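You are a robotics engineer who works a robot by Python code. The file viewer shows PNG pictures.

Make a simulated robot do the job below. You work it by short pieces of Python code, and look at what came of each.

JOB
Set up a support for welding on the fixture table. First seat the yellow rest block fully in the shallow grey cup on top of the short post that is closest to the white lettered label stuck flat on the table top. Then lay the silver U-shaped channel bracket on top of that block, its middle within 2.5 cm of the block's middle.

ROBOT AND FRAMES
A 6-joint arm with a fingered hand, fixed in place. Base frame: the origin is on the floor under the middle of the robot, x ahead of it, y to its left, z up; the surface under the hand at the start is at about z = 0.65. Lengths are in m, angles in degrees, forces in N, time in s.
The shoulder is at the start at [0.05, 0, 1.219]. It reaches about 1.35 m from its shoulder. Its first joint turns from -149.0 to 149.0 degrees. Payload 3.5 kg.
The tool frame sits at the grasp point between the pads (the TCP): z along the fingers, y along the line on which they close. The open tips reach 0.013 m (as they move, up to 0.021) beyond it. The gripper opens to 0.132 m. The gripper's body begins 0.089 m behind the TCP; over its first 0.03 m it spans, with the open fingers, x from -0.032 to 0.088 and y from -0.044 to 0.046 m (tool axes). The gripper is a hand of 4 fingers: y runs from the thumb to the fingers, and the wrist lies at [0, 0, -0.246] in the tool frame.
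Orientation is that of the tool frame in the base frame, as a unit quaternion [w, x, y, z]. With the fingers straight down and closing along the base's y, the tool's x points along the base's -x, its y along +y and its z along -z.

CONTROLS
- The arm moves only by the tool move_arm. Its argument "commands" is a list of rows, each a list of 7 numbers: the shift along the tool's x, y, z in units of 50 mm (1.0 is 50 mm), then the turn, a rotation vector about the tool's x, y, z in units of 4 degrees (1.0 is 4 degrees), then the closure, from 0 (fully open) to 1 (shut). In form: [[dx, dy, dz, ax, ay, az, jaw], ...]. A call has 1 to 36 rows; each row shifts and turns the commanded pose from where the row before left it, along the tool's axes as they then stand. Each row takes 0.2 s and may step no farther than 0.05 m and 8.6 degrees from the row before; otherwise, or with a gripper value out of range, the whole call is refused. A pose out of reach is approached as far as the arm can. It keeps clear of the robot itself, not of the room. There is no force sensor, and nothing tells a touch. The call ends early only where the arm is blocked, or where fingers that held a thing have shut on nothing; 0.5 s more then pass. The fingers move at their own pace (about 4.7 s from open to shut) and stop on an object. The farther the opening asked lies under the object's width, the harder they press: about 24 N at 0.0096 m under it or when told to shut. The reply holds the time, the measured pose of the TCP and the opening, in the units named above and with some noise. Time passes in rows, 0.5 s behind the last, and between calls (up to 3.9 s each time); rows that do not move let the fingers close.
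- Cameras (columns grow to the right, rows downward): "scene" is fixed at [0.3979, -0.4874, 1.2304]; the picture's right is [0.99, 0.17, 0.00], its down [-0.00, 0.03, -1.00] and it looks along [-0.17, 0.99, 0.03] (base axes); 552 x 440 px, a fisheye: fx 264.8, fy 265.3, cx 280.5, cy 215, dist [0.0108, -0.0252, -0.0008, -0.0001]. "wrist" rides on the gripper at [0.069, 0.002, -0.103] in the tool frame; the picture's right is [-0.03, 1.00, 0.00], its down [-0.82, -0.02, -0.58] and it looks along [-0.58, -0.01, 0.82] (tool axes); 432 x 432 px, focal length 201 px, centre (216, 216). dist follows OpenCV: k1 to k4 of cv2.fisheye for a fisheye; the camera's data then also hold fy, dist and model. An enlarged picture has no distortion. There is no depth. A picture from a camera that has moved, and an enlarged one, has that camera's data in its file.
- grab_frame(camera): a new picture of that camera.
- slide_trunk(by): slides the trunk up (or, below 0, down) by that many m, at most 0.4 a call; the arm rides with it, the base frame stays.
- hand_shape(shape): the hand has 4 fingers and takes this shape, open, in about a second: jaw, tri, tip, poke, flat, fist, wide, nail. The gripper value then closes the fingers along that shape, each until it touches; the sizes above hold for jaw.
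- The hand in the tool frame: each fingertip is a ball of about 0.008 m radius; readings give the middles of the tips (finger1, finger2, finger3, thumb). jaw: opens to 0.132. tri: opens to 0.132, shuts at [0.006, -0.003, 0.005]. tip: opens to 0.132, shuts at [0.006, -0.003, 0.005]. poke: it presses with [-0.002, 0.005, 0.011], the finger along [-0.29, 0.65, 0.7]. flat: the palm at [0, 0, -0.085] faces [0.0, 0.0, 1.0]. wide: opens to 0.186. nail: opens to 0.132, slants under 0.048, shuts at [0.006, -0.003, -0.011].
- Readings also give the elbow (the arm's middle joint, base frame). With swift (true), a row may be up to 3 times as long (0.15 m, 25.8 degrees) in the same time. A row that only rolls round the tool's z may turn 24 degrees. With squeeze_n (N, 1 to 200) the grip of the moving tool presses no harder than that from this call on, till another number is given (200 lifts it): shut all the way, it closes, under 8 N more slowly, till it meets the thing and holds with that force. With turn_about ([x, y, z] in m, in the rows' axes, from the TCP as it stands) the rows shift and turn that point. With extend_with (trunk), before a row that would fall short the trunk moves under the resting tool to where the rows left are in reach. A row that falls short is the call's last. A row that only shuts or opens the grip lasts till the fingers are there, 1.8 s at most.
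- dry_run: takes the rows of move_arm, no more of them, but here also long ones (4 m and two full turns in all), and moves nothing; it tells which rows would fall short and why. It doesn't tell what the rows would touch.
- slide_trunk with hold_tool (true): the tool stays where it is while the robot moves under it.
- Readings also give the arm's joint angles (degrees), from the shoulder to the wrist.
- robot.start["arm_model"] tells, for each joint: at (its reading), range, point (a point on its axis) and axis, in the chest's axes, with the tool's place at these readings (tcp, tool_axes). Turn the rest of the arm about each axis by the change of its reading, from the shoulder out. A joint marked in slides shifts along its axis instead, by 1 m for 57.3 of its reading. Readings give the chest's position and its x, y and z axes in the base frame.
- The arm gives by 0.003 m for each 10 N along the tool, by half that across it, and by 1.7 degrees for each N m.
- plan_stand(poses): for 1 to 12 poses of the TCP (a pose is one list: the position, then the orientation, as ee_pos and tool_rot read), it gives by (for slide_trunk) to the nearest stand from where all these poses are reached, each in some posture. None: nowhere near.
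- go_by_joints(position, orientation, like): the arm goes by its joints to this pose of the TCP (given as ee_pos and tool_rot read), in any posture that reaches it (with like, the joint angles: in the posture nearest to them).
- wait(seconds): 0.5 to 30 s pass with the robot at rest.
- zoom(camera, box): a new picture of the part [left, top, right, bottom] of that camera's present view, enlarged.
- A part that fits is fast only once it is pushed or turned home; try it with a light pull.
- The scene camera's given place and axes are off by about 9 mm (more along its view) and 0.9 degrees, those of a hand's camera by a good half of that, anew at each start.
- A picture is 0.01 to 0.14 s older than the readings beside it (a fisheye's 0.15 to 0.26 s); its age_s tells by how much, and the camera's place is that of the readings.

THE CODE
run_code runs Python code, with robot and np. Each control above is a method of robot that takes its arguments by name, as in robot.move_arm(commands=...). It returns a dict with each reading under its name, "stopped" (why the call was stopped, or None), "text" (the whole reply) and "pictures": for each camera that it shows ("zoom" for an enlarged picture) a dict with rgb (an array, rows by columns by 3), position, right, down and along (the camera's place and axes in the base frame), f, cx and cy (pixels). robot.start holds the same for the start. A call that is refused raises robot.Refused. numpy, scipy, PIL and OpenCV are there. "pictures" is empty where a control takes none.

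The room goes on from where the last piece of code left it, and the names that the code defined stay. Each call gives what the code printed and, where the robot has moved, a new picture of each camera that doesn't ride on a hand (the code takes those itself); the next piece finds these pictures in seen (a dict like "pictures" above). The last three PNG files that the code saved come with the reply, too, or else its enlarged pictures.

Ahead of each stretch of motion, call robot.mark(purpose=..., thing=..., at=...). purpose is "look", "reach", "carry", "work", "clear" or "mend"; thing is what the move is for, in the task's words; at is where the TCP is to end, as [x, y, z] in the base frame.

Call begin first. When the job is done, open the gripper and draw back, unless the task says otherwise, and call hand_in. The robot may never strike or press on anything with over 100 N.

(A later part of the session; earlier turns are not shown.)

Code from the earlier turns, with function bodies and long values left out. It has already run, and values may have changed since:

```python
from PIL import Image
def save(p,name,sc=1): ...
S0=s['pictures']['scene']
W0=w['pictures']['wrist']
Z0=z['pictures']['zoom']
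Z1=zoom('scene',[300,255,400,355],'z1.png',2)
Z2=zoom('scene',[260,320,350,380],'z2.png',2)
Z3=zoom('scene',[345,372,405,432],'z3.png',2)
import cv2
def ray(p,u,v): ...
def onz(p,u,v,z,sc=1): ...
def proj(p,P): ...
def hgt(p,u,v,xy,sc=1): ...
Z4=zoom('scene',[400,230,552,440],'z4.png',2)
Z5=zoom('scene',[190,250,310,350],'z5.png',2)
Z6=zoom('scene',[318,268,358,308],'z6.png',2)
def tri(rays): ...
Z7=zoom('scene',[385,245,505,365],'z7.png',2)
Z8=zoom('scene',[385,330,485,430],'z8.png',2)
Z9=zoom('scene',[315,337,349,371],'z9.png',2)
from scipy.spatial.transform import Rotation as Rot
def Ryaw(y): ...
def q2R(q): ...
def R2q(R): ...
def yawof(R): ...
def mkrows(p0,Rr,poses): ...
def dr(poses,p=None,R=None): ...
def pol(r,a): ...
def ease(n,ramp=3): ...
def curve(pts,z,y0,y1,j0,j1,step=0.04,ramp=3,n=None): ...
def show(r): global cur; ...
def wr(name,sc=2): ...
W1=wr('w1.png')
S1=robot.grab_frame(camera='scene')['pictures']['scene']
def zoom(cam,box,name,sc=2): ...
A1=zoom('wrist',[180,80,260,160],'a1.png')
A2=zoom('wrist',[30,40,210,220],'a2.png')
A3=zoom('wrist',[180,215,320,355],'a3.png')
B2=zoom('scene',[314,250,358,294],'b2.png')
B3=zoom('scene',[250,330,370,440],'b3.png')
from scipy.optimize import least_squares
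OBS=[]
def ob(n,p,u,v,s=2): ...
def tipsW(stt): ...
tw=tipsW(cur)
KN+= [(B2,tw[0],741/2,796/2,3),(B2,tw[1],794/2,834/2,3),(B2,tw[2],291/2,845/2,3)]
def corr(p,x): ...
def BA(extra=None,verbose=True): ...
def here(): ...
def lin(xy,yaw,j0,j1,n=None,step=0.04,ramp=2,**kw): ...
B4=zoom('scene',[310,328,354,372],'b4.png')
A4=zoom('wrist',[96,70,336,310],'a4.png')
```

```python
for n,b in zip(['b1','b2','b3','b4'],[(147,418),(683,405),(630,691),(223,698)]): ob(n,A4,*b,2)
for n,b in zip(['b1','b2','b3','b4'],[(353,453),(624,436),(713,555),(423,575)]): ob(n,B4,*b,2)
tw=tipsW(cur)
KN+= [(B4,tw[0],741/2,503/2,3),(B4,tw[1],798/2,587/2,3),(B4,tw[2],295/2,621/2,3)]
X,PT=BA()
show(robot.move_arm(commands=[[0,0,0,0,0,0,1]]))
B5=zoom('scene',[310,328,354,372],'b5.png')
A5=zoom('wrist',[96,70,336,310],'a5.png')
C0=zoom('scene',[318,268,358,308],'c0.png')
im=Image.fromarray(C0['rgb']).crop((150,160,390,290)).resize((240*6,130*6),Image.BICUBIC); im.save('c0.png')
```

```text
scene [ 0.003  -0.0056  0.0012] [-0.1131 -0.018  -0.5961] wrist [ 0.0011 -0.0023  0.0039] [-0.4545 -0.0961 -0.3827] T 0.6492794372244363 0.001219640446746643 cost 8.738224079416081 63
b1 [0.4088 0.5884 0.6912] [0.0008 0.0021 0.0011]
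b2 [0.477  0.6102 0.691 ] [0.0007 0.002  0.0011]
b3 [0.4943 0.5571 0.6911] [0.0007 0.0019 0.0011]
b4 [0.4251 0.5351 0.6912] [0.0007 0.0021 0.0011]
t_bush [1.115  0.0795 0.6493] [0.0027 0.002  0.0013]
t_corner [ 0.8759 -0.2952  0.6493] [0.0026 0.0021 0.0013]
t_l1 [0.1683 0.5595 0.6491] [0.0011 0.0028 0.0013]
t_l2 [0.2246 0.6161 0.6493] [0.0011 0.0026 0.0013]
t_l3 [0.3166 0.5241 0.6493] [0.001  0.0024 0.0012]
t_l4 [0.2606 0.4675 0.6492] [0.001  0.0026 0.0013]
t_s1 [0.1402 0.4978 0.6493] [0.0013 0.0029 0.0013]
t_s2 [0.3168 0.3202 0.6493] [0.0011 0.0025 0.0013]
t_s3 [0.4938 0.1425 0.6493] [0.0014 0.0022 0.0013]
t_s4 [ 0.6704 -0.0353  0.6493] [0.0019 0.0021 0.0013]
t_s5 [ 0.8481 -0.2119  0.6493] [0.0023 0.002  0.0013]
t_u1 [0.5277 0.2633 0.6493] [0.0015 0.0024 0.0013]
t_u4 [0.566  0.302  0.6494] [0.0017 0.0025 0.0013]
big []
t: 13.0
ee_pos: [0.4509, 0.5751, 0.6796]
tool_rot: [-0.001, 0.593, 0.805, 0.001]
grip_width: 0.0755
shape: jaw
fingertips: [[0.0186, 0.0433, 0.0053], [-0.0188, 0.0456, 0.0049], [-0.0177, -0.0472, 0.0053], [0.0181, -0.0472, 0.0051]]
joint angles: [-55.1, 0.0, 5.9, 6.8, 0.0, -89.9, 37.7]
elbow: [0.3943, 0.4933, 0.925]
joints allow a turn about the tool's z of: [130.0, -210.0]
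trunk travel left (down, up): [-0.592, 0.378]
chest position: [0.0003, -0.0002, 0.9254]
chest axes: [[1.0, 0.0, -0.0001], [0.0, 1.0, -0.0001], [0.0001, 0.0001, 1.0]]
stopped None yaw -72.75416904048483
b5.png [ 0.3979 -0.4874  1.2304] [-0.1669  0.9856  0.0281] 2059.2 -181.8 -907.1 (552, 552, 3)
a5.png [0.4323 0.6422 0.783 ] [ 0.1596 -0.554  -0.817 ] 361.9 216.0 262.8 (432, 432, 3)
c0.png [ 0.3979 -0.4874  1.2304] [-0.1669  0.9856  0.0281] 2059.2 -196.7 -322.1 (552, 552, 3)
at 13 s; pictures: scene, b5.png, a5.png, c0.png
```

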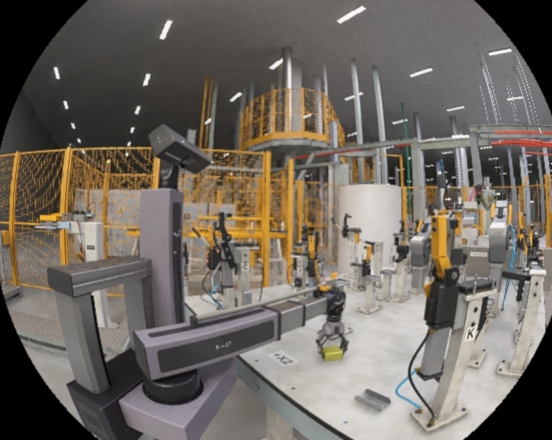

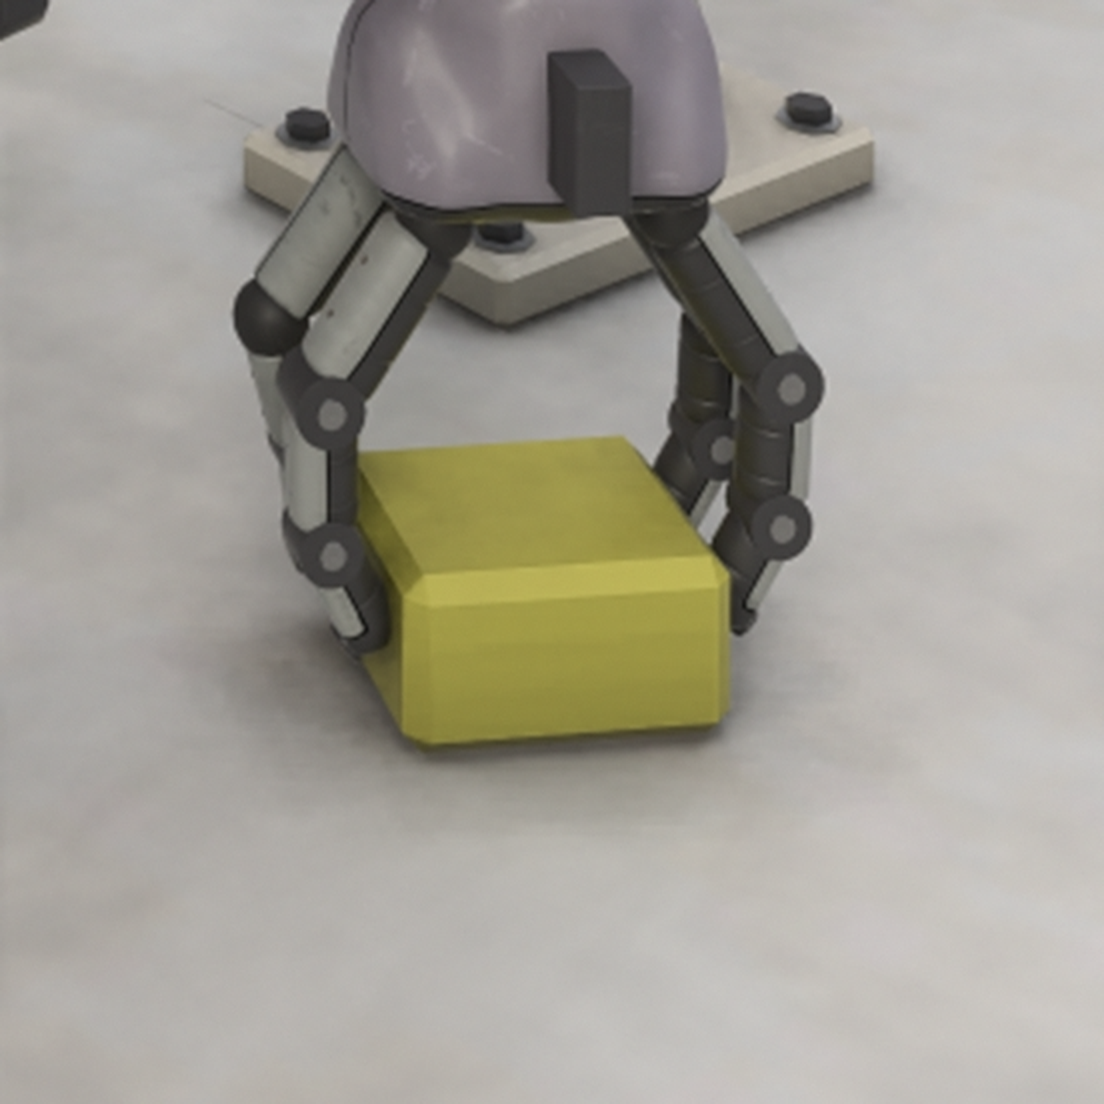

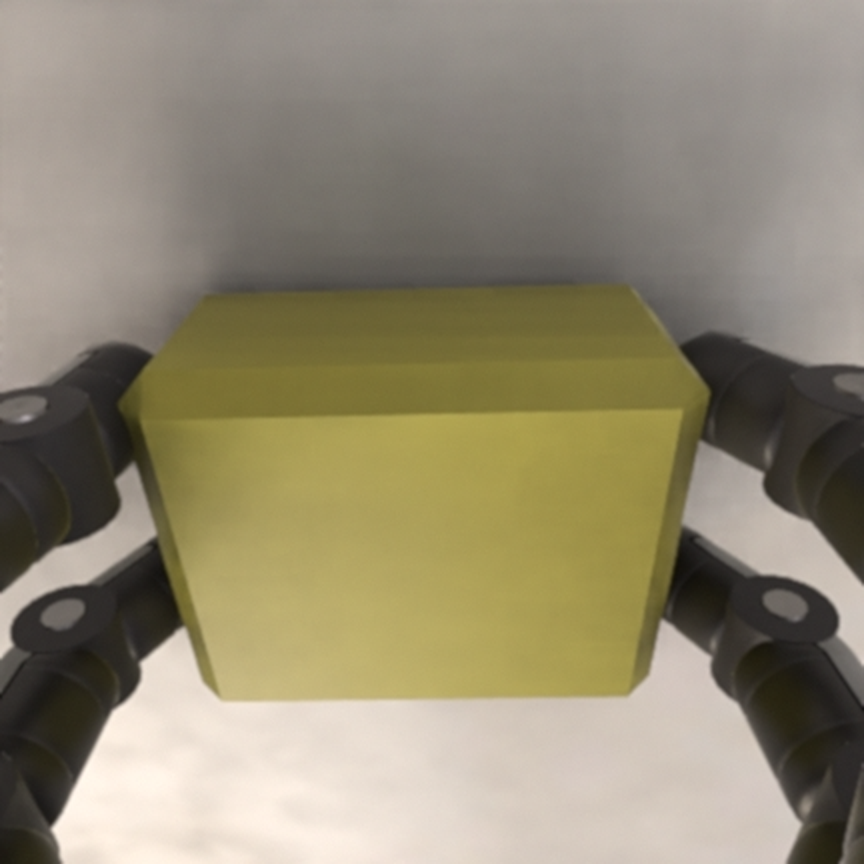

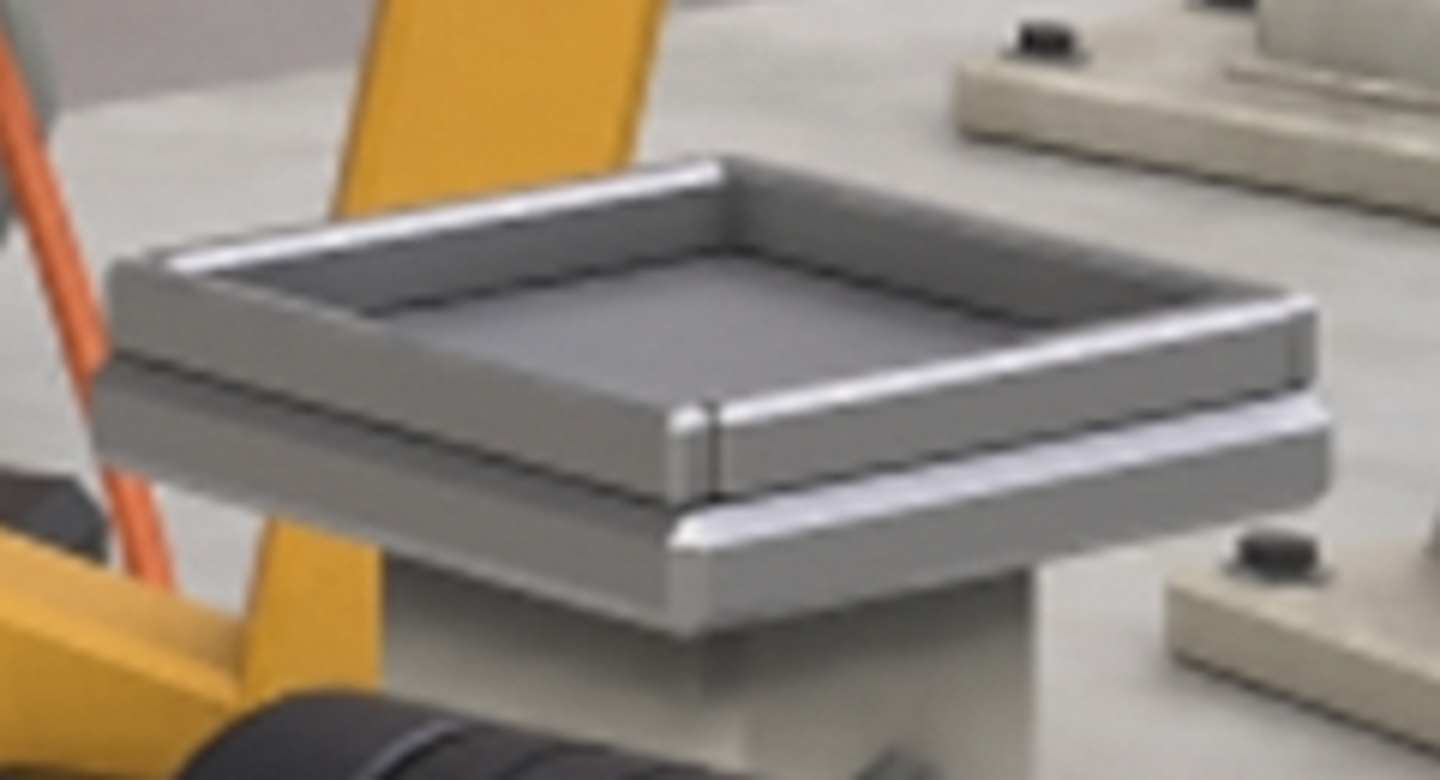

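```python
T=X[12]
z9=corr(Z9,X); c0=corr(C0,X)
bp=[onz(z9,*q,T,2) for q in [(247,119),(509,260),(881,112)]]; print(bp,[np.degrees(np.arctan2(*(bp[i]-bp[1])[[1,0]])) for i in (0,2)])
pp=[onz(z9,*q,T+0.018,2) for q in [(433,46),(575,113),(697,69)]]; print(pp,(pp[0]+pp[2])/2)
pc=(bp[0]+bp[2])/2; print(pc)
def cc(u,v): return (150+u/6,160+v/6)
ctr=hgt(c0,*cc(712,275),pc); print(ctr)
cs=[onz(c0,*cc(*q),ctr[2]) for q in [(105,260),(683,415),(1320,295),(728,150)]]; print(cs,np.mean(cs,0),[np.linalg.norm(cs[i]-cs[i-1]) for i in range(4)],[np.degrees(np.arctan2(*(cs[i]-cs[i-1])[[1,0]])) for i in range(4)])
CUP=np.mean(cs,0)
robot.mark(purpose='carry',thing='yellow rest block',at=[float(CUP[0]),float(CUP[1]),0.96])
show(robot.slide_trunk(by=1.02-0.6796))
A6=zoom('wrist',[96,70,336,310],'a6.png')
```

```text
[array([0.3759, 0.8244, 0.6493]), array([0.4526, 0.7488, 0.6493]), array([0.5714, 0.867 , 0.6493])] [np.float64(135.43293750307456), np.float64(44.858798412710414)]
[array([0.433 , 0.8458, 0.6673]), array([0.4744, 0.8071, 0.6673]), array([0.5135, 0.845 , 0.6673])] [0.4733 0.8454 0.6673]
[0.4736 0.8457 0.6493]
[0.4745 0.8457 0.9417]
[array([0.412 , 0.8391, 0.9417]), array([0.4683, 0.7824, 0.9417]), array([0.5366, 0.8499, 0.9417]), array([0.4796, 0.9075, 0.9417])] [0.4741 0.8447 0.9417] [np.float64(0.09621821354564318), np.float64(0.07993580152993618), np.float64(0.09603465847077046), np.float64(0.08106968424763732)] [np.float64(-134.67660031846833), np.float64(-45.22451242384173), np.float64(44.64806470843993), np.float64(134.64870188963855)]
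t: 14.9
ee_pos: [0.4514, 0.5755, 0.7674]
tool_rot: [0.0, 0.593, 0.805, 0.001]
grip_width: 0.0179
shape: jaw
fingertips: [[0.0179, -0.0011, -0.0039], [-0.0183, 0.0045, -0.0006], [-0.018, -0.0056, -0.0001], [0.0183, -0.0106, 0.0016]]
joint angles: [-55.1, 0.0, 5.9, 6.8, 0.0, -89.9, 37.7]
elbow: [0.3927, 0.4969, 1.014]
trunk travel left (down, up): [-0.679, 0.291]
chest position: [0.0003, -0.0003, 1.0145]
chest axes: [[1.0, 0.0, 0.0001], [0.0, 1.0, 0.0003], [-0.0001, -0.0003, 1.0]]
stopped: the held thing left the tool; the commanded pose is now the measured one
stopped the held thing left the tool; the commanded pose is now the measured one yaw -72.75418979390665
a6.png [0.4327 0.6422 0.8712] [ 0.1596 -0.5544 -0.8168] 361.9 216.0 262.8 (432, 432, 3)
at 15 s; pictures: scene, a6.png
```

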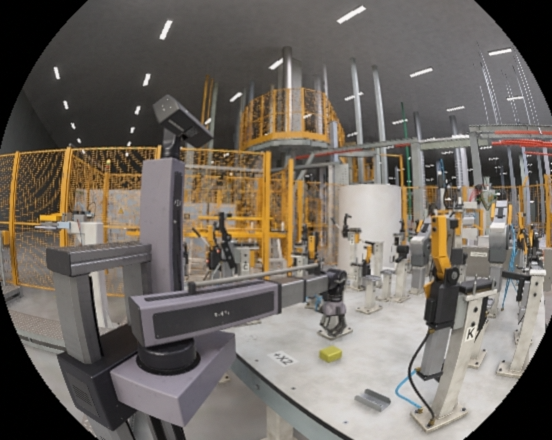

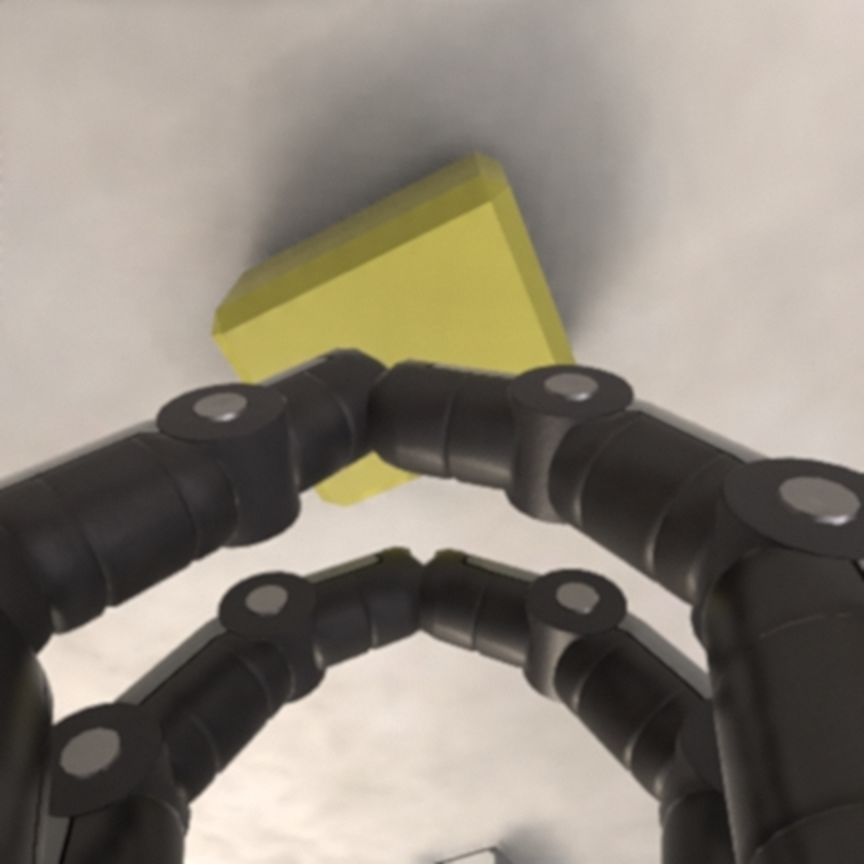

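```python
B6=zoom('scene',[305,312,361,368],'b6.png')
B7=zoom('scene',[315,337,349,371],'b7.png')
W3=wr('w3.png')
```

```text
b6.png [ 0.3979 -0.4874  1.2304] [-0.1669  0.9856  0.0281] 1892.9 -152.9 -726.7 (552, 552, 3)
b7.png [ 0.3979 -0.4874  1.2304] [-0.1669  0.9856  0.0281] 2059.2 -179.2 -941.7 (552, 552, 3)
w3.png [0.4328 0.6425 0.8711] [ 0.1595 -0.5546 -0.8167] [0.9618 0.2737 0.0021]
at 16 s; pictures: b6.png, b7.png, w3.png
```

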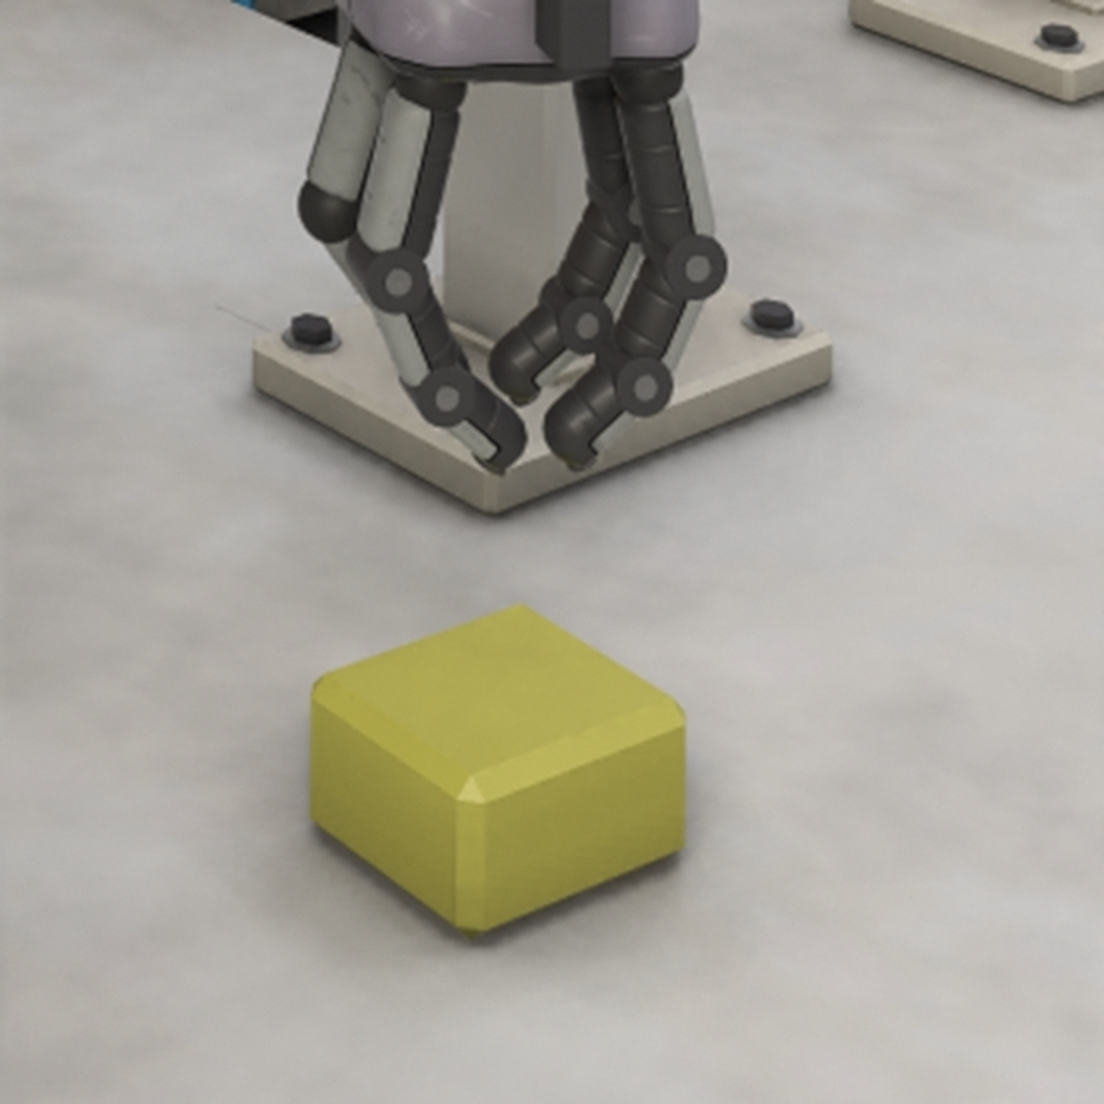

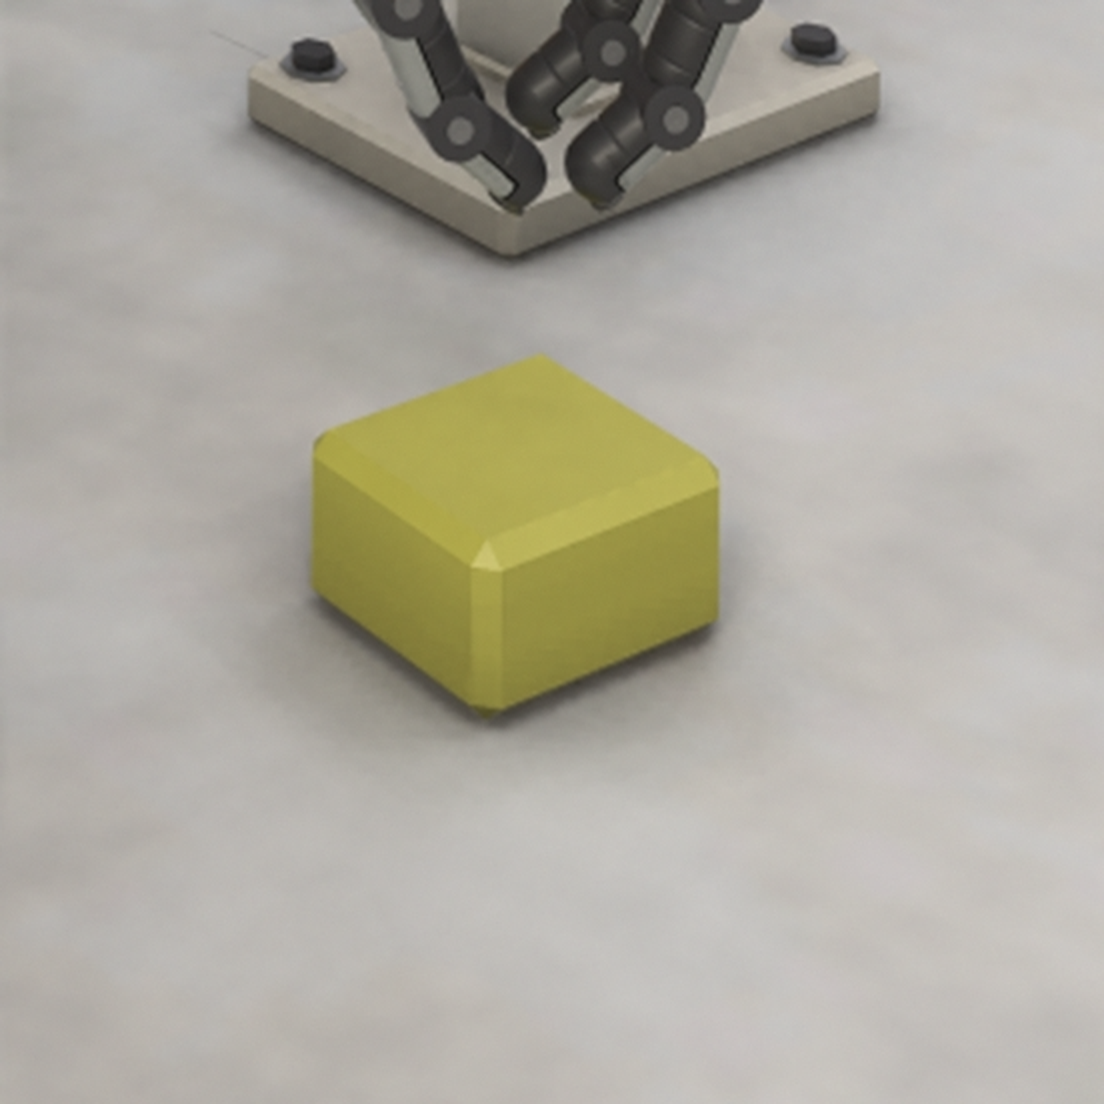

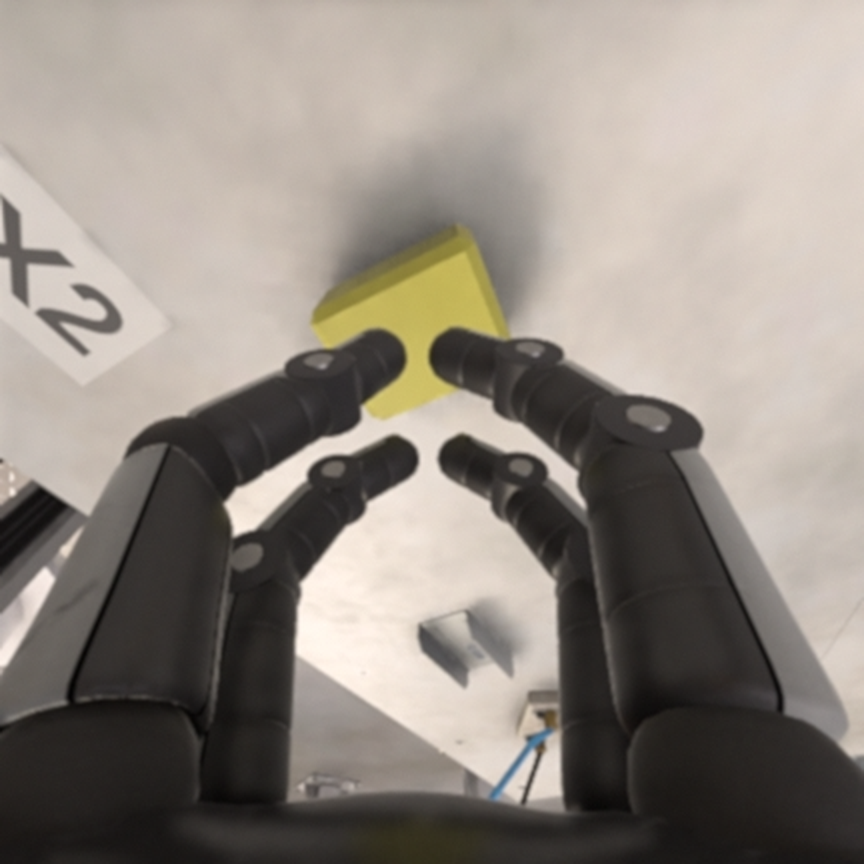

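```python
b7=corr(B7,X); a6=corr(A6,X)
def rect(tp):
    tp=np.array(tp); print(tp,'ctr',tp.mean(0),'len',np.round([np.linalg.norm(tp[i]-tp[i-1]) for i in range(4)],4),'ang',np.round([np.degrees(np.arctan2(*(tp[i]-tp[i-1])[[1,0]])) for i in range(4)],1)); return tp.mean(0)
BC=rect([onz(b7,*q,0.6911,2) for q in [(327,430),(541,352),(702,454),(487,539)]])
print(onz(a6,222,335,0.6911,2),onz(a6,492,202,0.6911,2))
def shift(Pa,Pb,box,m=14):
    a=cv2.cvtColor(Pa['rgb'],cv2.COLOR_RGB2GRAY).astype(np.float32); b=cv2.cvtColor(Pb['rgb'],cv2.COLOR_RGB2GRAY).astype(np.float32)
    l,t,r,bt=[v//2 for v in box]; tm=a[t:bt,l:r]; L=max(0,l-m);Tt=max(0,t-m)
    R=cv2.matchTemplate(b[Tt:bt+m,L:r+m],tm,cv2.TM_CCOEFF_NORMED); j,i=np.unravel_index(R.argmax(),R.shape)
    def sub(a,b,c): return 0.5*(a-c)/(a-2*b+c)
    di=sub(*R[j,i-1:i+2]) if 0<i<R.shape[1]-1 else 0; dj=sub(*R[j-1:j+2,i]) if 0<j<R.shape[0]-1 else 0
    return np.array([L+i+di-l,Tt+j+dj-t,R.max()])
print('hand',shift(B4,B5,(500,30,740,200)),'block',shift(B4,B5,(410,560,700,770)),'plate',shift(B4,B5,(770,80,890,200)))
a1=corr(A1,X)
print('width',np.linalg.norm(onz(a1,161,268,0.686,2)-onz(a1,686,241,0.686,2)),np.linalg.norm(onz(a1,423,218,0.686,2)-onz(a1,433,658,0.686,2)))
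```

```text
[[0.4009 0.5648 0.6911]
 [0.4551 0.6132 0.6911]
 [0.4918 0.5708 0.6911]
 [0.4384 0.5229 0.6911]] ctr [0.4465 0.568  0.6911] len [0.0562 0.0727 0.0561 0.0718] ang [ 131.8   41.8  -49.1 -138.1]
[0.4013 0.5627 0.6911] [0.4564 0.6111 0.6911]
hand [0.4091 2.1237 0.9933] block [ 0.0764 -0.0381  0.9982] plate [ 0.0002 -0.0029  0.9996]
width 0.0819466917731109 0.06611095228433685
at 16 s; pictures: none, as the robot has not moved
```

```python
robot.mark(purpose='mend',thing='yellow rest block',at=[0.4465,0.568,0.6745])
lin([0.4465,0.568],-138.4,0.28,0.28)
show(robot.slide_trunk(by=0.6745-cur['ee_pos'][2]))
BOX=[310,328,354,372]
B8=zoom('scene',BOX,'b8.png')
A8=zoom('wrist',[96,70,336,310],'a8.png')
```

```text
t: 18.6
ee_pos: [0.4478, 0.5676, 0.7672]
tool_rot: [-0.001, 0.935, 0.355, 0.0]
grip_width: 0.0947
shape: jaw
fingertips: [[0.0185, 0.0548, 0.0044], [-0.0174, 0.0548, 0.0062], [-0.0182, -0.0558, 0.0041], [0.0184, -0.0559, 0.0063]]
joint angles: [-55.1, 0.0, 5.7, 6.5, 0.0, -89.9, 103.4]
elbow: [0.3888, 0.4892, 1.0149]
joints allow a turn about the tool's z of: [60.0, -270.0]
trunk travel left (down, up): [-0.679, 0.291]
chest position: [0.0004, 0.0, 1.0149]
chest axes: [[1.0, 0.0, 0.0], [0.0, 1.0, 0.0], [0.0, 0.0, 1.0]]
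stopped None yaw -138.4185114343497
t: 20.2
ee_pos: [0.4472, 0.5693, 0.675]
tool_rot: [0.0, 0.934, 0.357, 0.001]
grip_width: 0.0947
shape: jaw
fingertips: [[0.0185, 0.0548, 0.0044], [-0.0174, 0.0548, 0.0062], [-0.0182, -0.0558, 0.0041], [0.0184, -0.0559, 0.0063]]
joint angles: [-55.1, 0.0, 5.7, 6.5, -0.1, -89.9, 103.3]
elbow: [0.3891, 0.4881, 0.9218]
trunk travel left (down, up): [-0.586, 0.384]
chest position: [0.0007, 0.0008, 0.9215]
chest axes: [[1.0, 0.0, 0.0], [0.0, 1.0, 0.0001], [0.0, -0.0001, 1.0]]
stopped None yaw -138.16362825110576
b8.png [ 0.3979 -0.4874  1.2304] [-0.1669  0.9856  0.0281] 2059.2 -181.8 -907.1 (552, 552, 3)
a8.png [0.5006 0.6126 0.7789] [-0.4386 -0.3739 -0.8172] 361.9 216.0 262.8 (432, 432, 3)
at 20 s; pictures: scene, b8.png, a8.png
```

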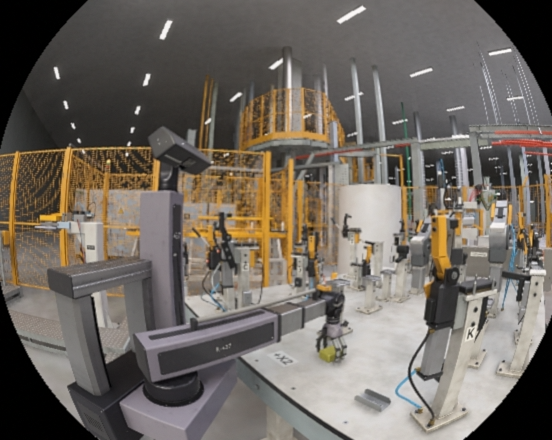

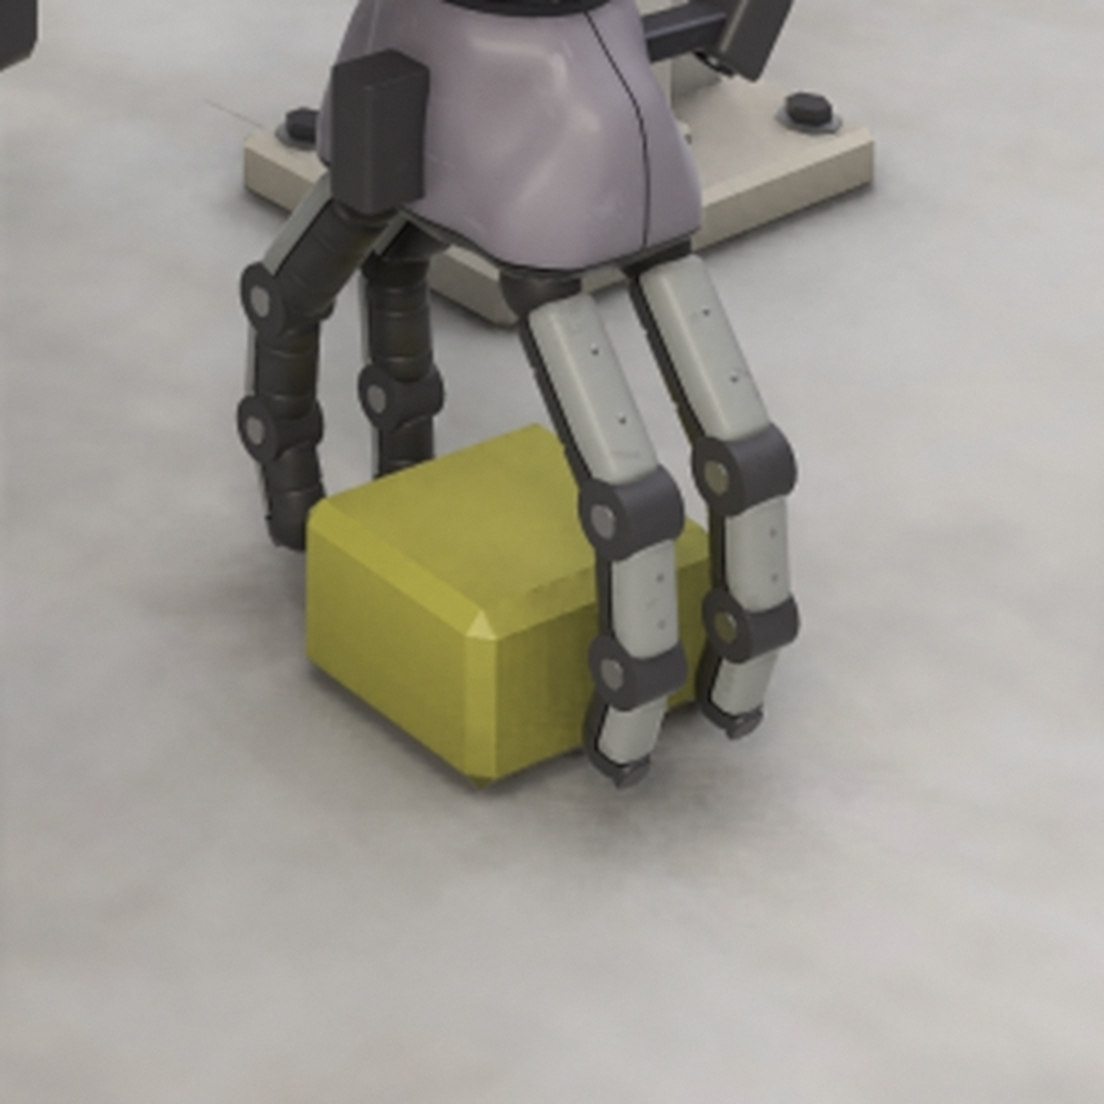

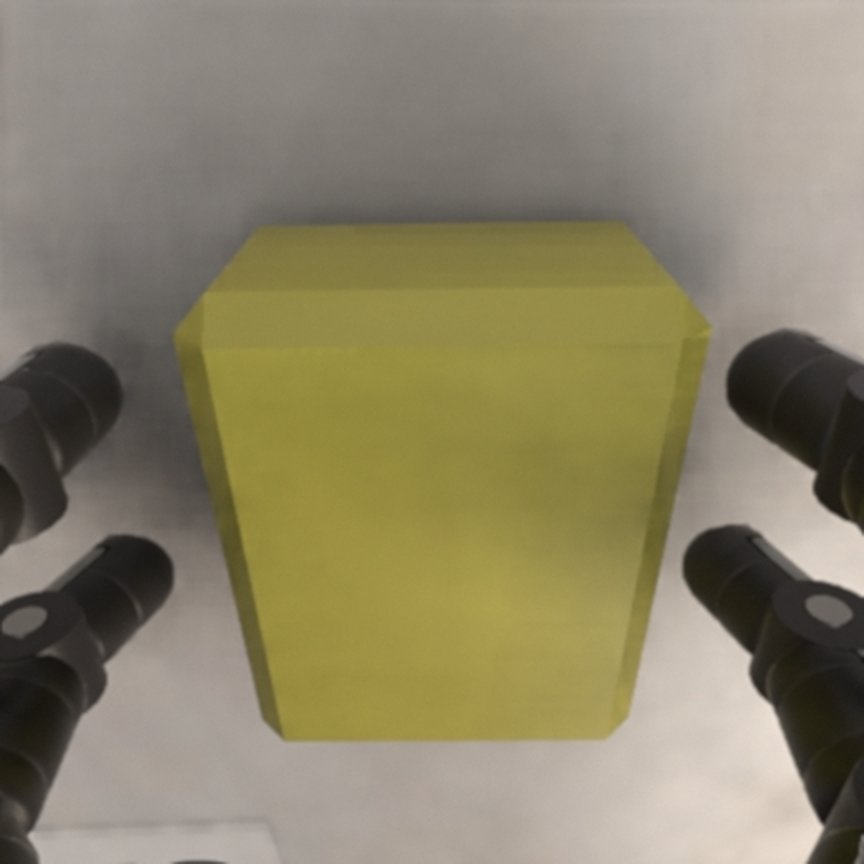

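```python
JB=1-0.060/0.132
show(robot.move_arm(commands=[[0,0,0,0,0,0,JB],[0,0,0,0,0,0,JB]]))
B9=zoom('scene',BOX,'b9.png')
A9=zoom('wrist',[96,70,336,310],'a9.png')
print('hand',shift(B8,B9,(330,40,700,230)),'block',shift(B8,B9,(300,560,520,800)))
```

```text
t: 22.1
ee_pos: [0.4473, 0.5694, 0.6749]
tool_rot: [0.0, 0.934, 0.357, 0.001]
grip_width: 0.0632
shape: jaw
fingertips: [[0.0179, 0.037, 0.0053], [-0.0176, 0.0376, 0.0048], [-0.018, -0.0388, 0.0053], [0.0176, -0.0413, 0.0046]]
joint angles: [-55.1, 0.0, 5.7, 6.5, 0.0, -89.9, 103.3]
elbow: [0.389, 0.4854, 0.9205]
joints allow a turn about the tool's z of: [60.0, -270.0]
trunk travel left (down, up): [-0.586, 0.384]
chest position: [0.0007, 0.0009, 0.9215]
chest axes: [[1.0, 0.0, -0.0001], [0.0, 1.0, -0.0001], [0.0001, 0.0001, 1.0]]
stopped None yaw -138.16362825110576
b9.png [ 0.3979 -0.4874  1.2304] [-0.1669  0.9856  0.0281] 2059.2 -181.8 -907.1 (552, 552, 3)
a9.png [0.5007 0.6126 0.7788] [-0.4394 -0.3732 -0.8172] 361.9 216.0 262.8 (432, 432, 3)
hand [ 0.1793 -2.369   0.9961] block [-4.4267 -3.561   0.9718]
at 22 s; pictures: scene, b9.png, a9.png
```

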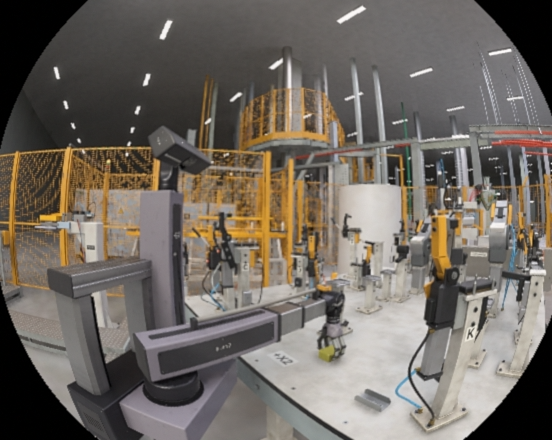

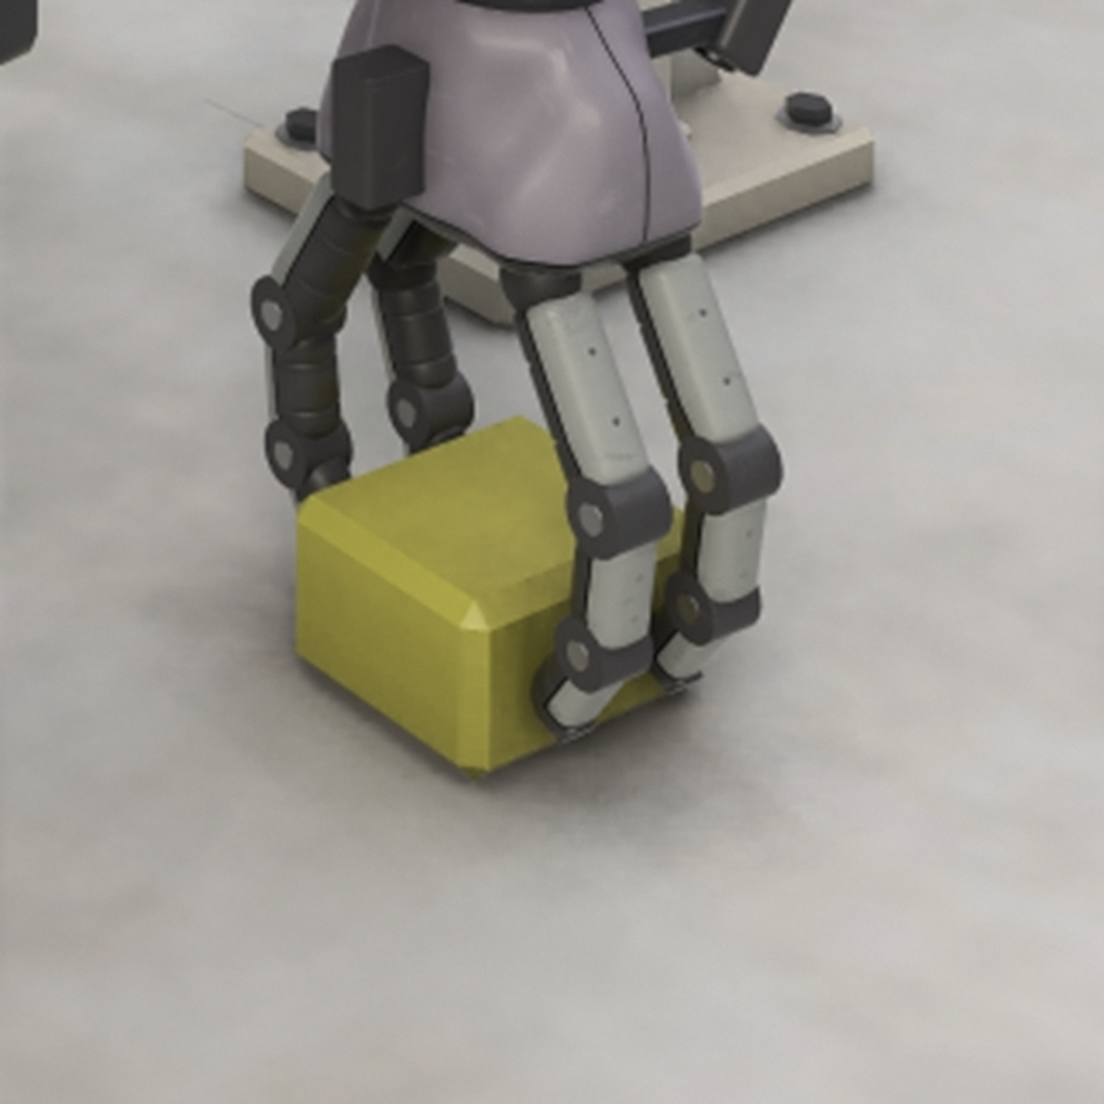

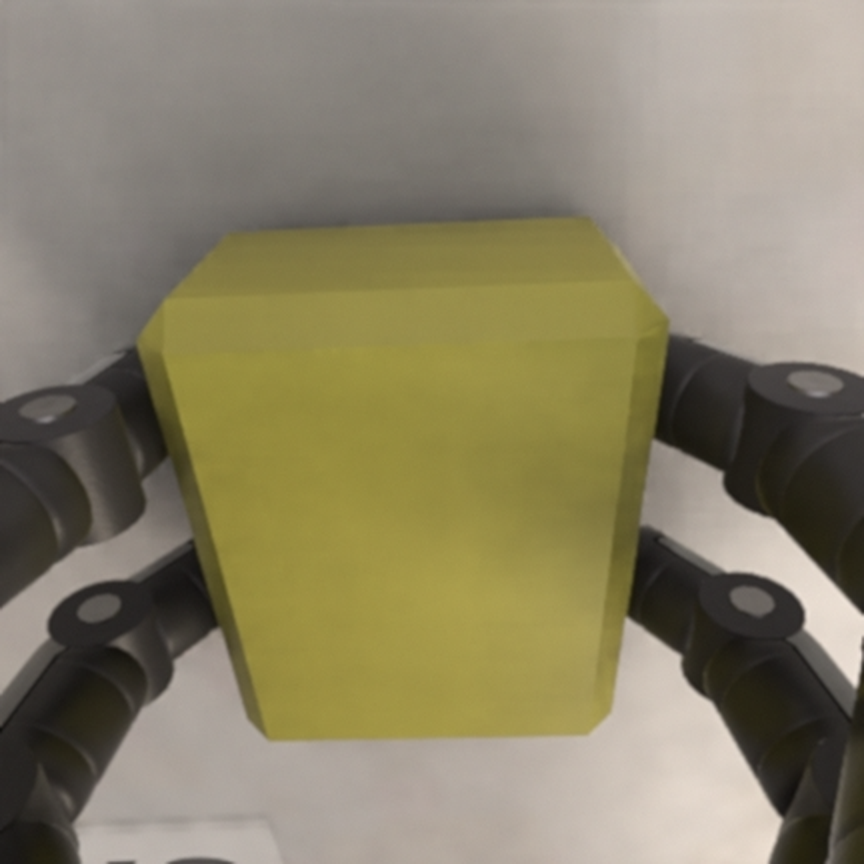

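```python
robot.mark(purpose='carry',thing='yellow rest block',at=[float(CUP[0]),float(CUP[1]),0.957])
show(robot.slide_trunk(by=0.015))
A10=zoom('wrist',[96,70,336,310],'a10.png')
B10=zoom('scene',BOX,'b10.png')
A11=zoom('wrist',[96,70,336,310],'a11.png')
print('hand',shift(B9,B10,(330,100,700,260),40),'block',shift(B9,B10,(290,560,520,740),40))
print(shift(A9,A10,(230,660,630,770)),shift(A10,A11,(230,660,630,770)),shift(A10,A11,(160,190,680,320)))
```

```text
t: 23.0
ee_pos: [0.4476, 0.5683, 0.6907]
tool_rot: [0.0, 0.934, 0.357, 0.001]
grip_width: 0.0634
shape: jaw
fingertips: [[0.0179, 0.037, 0.0053], [-0.0176, 0.0376, 0.0048], [-0.018, -0.0388, 0.0053], [0.0176, -0.0413, 0.0046]]
joint angles: [-55.1, 0.0, 5.7, 6.5, -0.1, -89.9, 103.3]
elbow: [0.3875, 0.4878, 0.9383]
trunk travel left (down, up): [-0.601, 0.369]
chest position: [-0.0003, 0.0012, 0.9376]
chest axes: [[1.0, 0.0, -0.0001], [0.0, 1.0, -0.0002], [0.0001, 0.0002, 1.0]]
stopped None yaw -138.16362825110576
a10.png [0.501  0.614  0.7942] [-0.4386 -0.3725 -0.8179] 361.9 216.0 262.8 (432, 432, 3)
b10.png [ 0.3979 -0.4874  1.2304] [-0.1669  0.9856  0.0281] 2059.2 -181.8 -907.1 (552, 552, 3)
a11.png [0.501  0.614  0.7942] [-0.4386 -0.3725 -0.8179] 361.9 216.0 262.8 (432, 432, 3)
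hand [  0.5053 -33.5599   0.9829] block [  0.8319 -32.1962   0.8053]
[ 0.1629 -0.3343  0.9933] [ 0.0101 -0.0099  0.9985] [0.0213 0.0015 0.9982]
at 23 s; pictures: scene, a10.png, b10.png, a11.png
```

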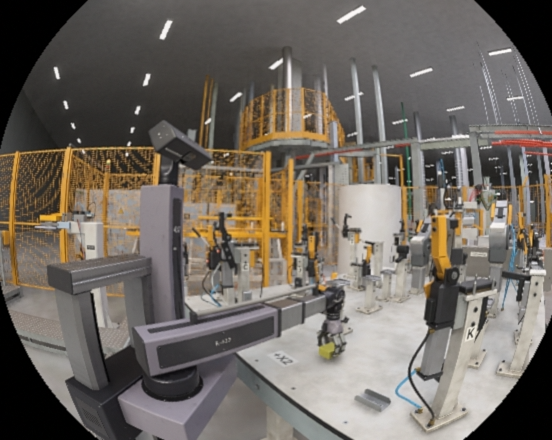

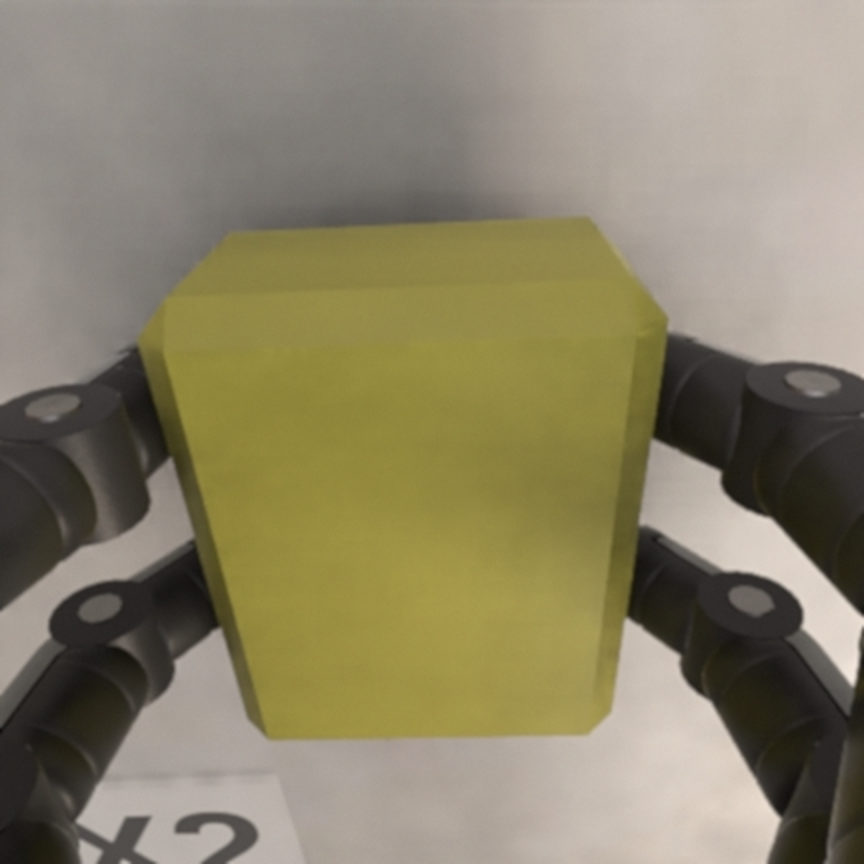

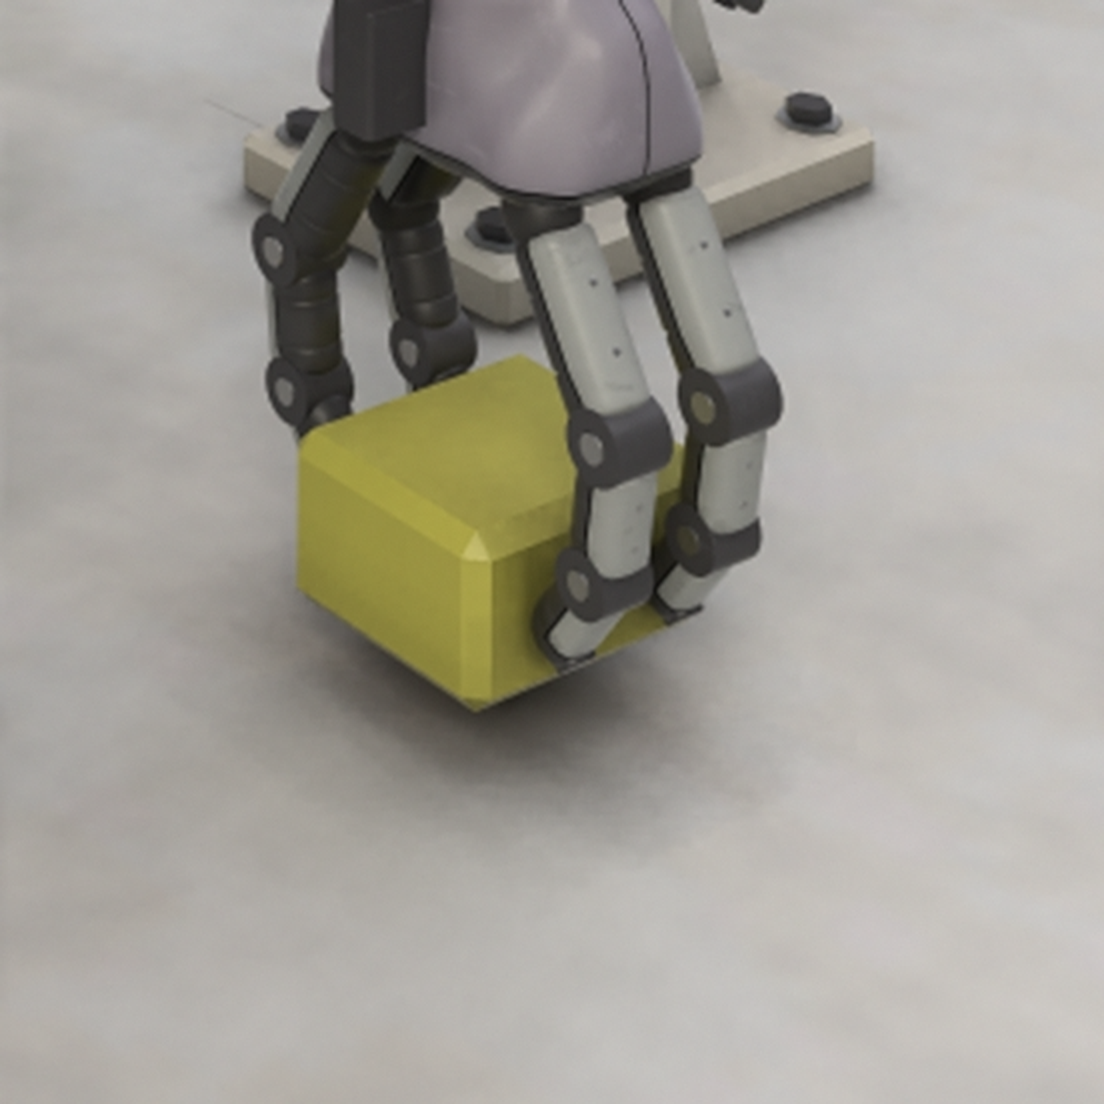

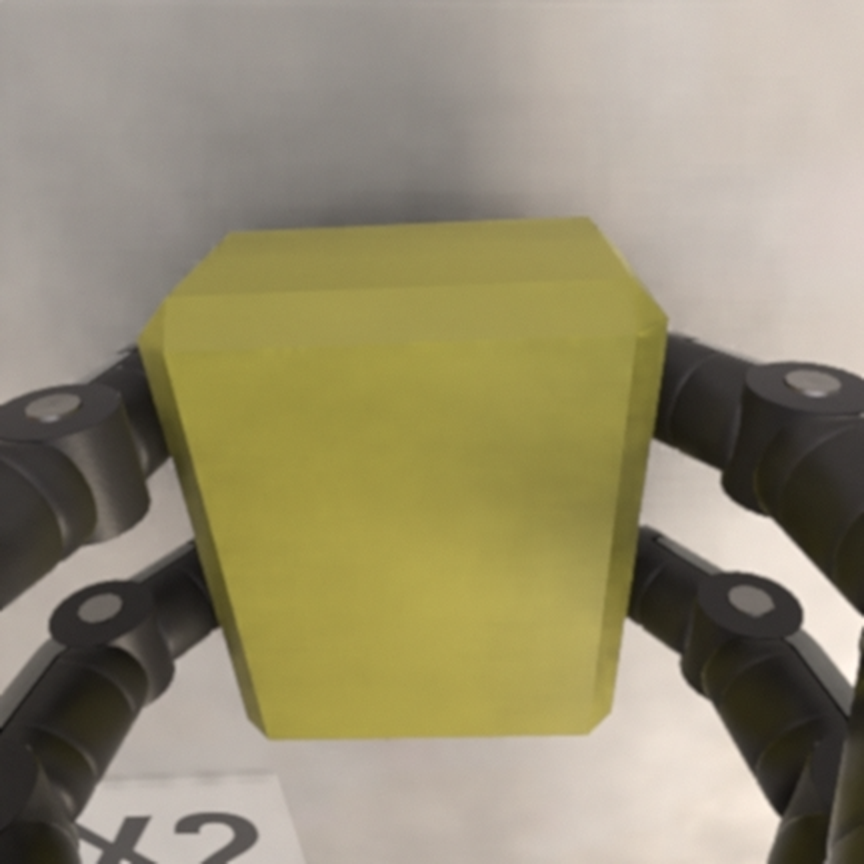

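```python
show(robot.slide_trunk(by=1.015-cur['ee_pos'][2]))
A12=zoom('wrist',[96,70,336,310],'a12.png')
s1=shift(A11,A12,(230,660,630,770)); print(s1)
if cur['stopped'] is None and abs(s1[:2]).max()<4 and cur['grip_width']>0.06:
    tgt=CUP[:2]-0.042*np.array([np.cos(np.radians(55)),np.sin(np.radians(55))])
    lin(tgt,-136.5,JB,JB,step=0.03,ramp=3)
    W4=wr('w4.png')
    A13=zoom('wrist',[110,0,310,200],'a13.png')
    B13=zoom('scene',[314,252,358,296],'b13.png')
```

```text
t: 27.0
ee_pos: [0.4477, 0.5688, 1.0148]
tool_rot: [0.0, 0.934, 0.357, 0.001]
grip_width: 0.0634
shape: jaw
fingertips: [[0.0179, 0.037, 0.0053], [-0.0176, 0.0376, 0.0048], [-0.018, -0.0388, 0.0053], [0.0176, -0.0413, 0.0046]]
joint angles: [-55.1, 0.0, 5.7, 6.5, -0.1, -89.9, 103.3]
elbow: [0.3852, 0.4874, 1.2612]
trunk travel left (down, up): [-0.925, 0.045]
chest position: [-0.0006, 0.0011, 1.2607]
chest axes: [[1.0, 0.0, -0.0001], [0.0, 1.0, -0.0002], [0.0001, 0.0002, 1.0]]
stopped None yaw -138.16362825110576
a12.png [0.4997 0.6143 1.1181] [-0.4392 -0.3749 -0.8165] 361.9 216.0 262.8 (432, 432, 3)
[ -5.0205 -14.       0.3377]
at 27 s; pictures: scene, a12.png
```

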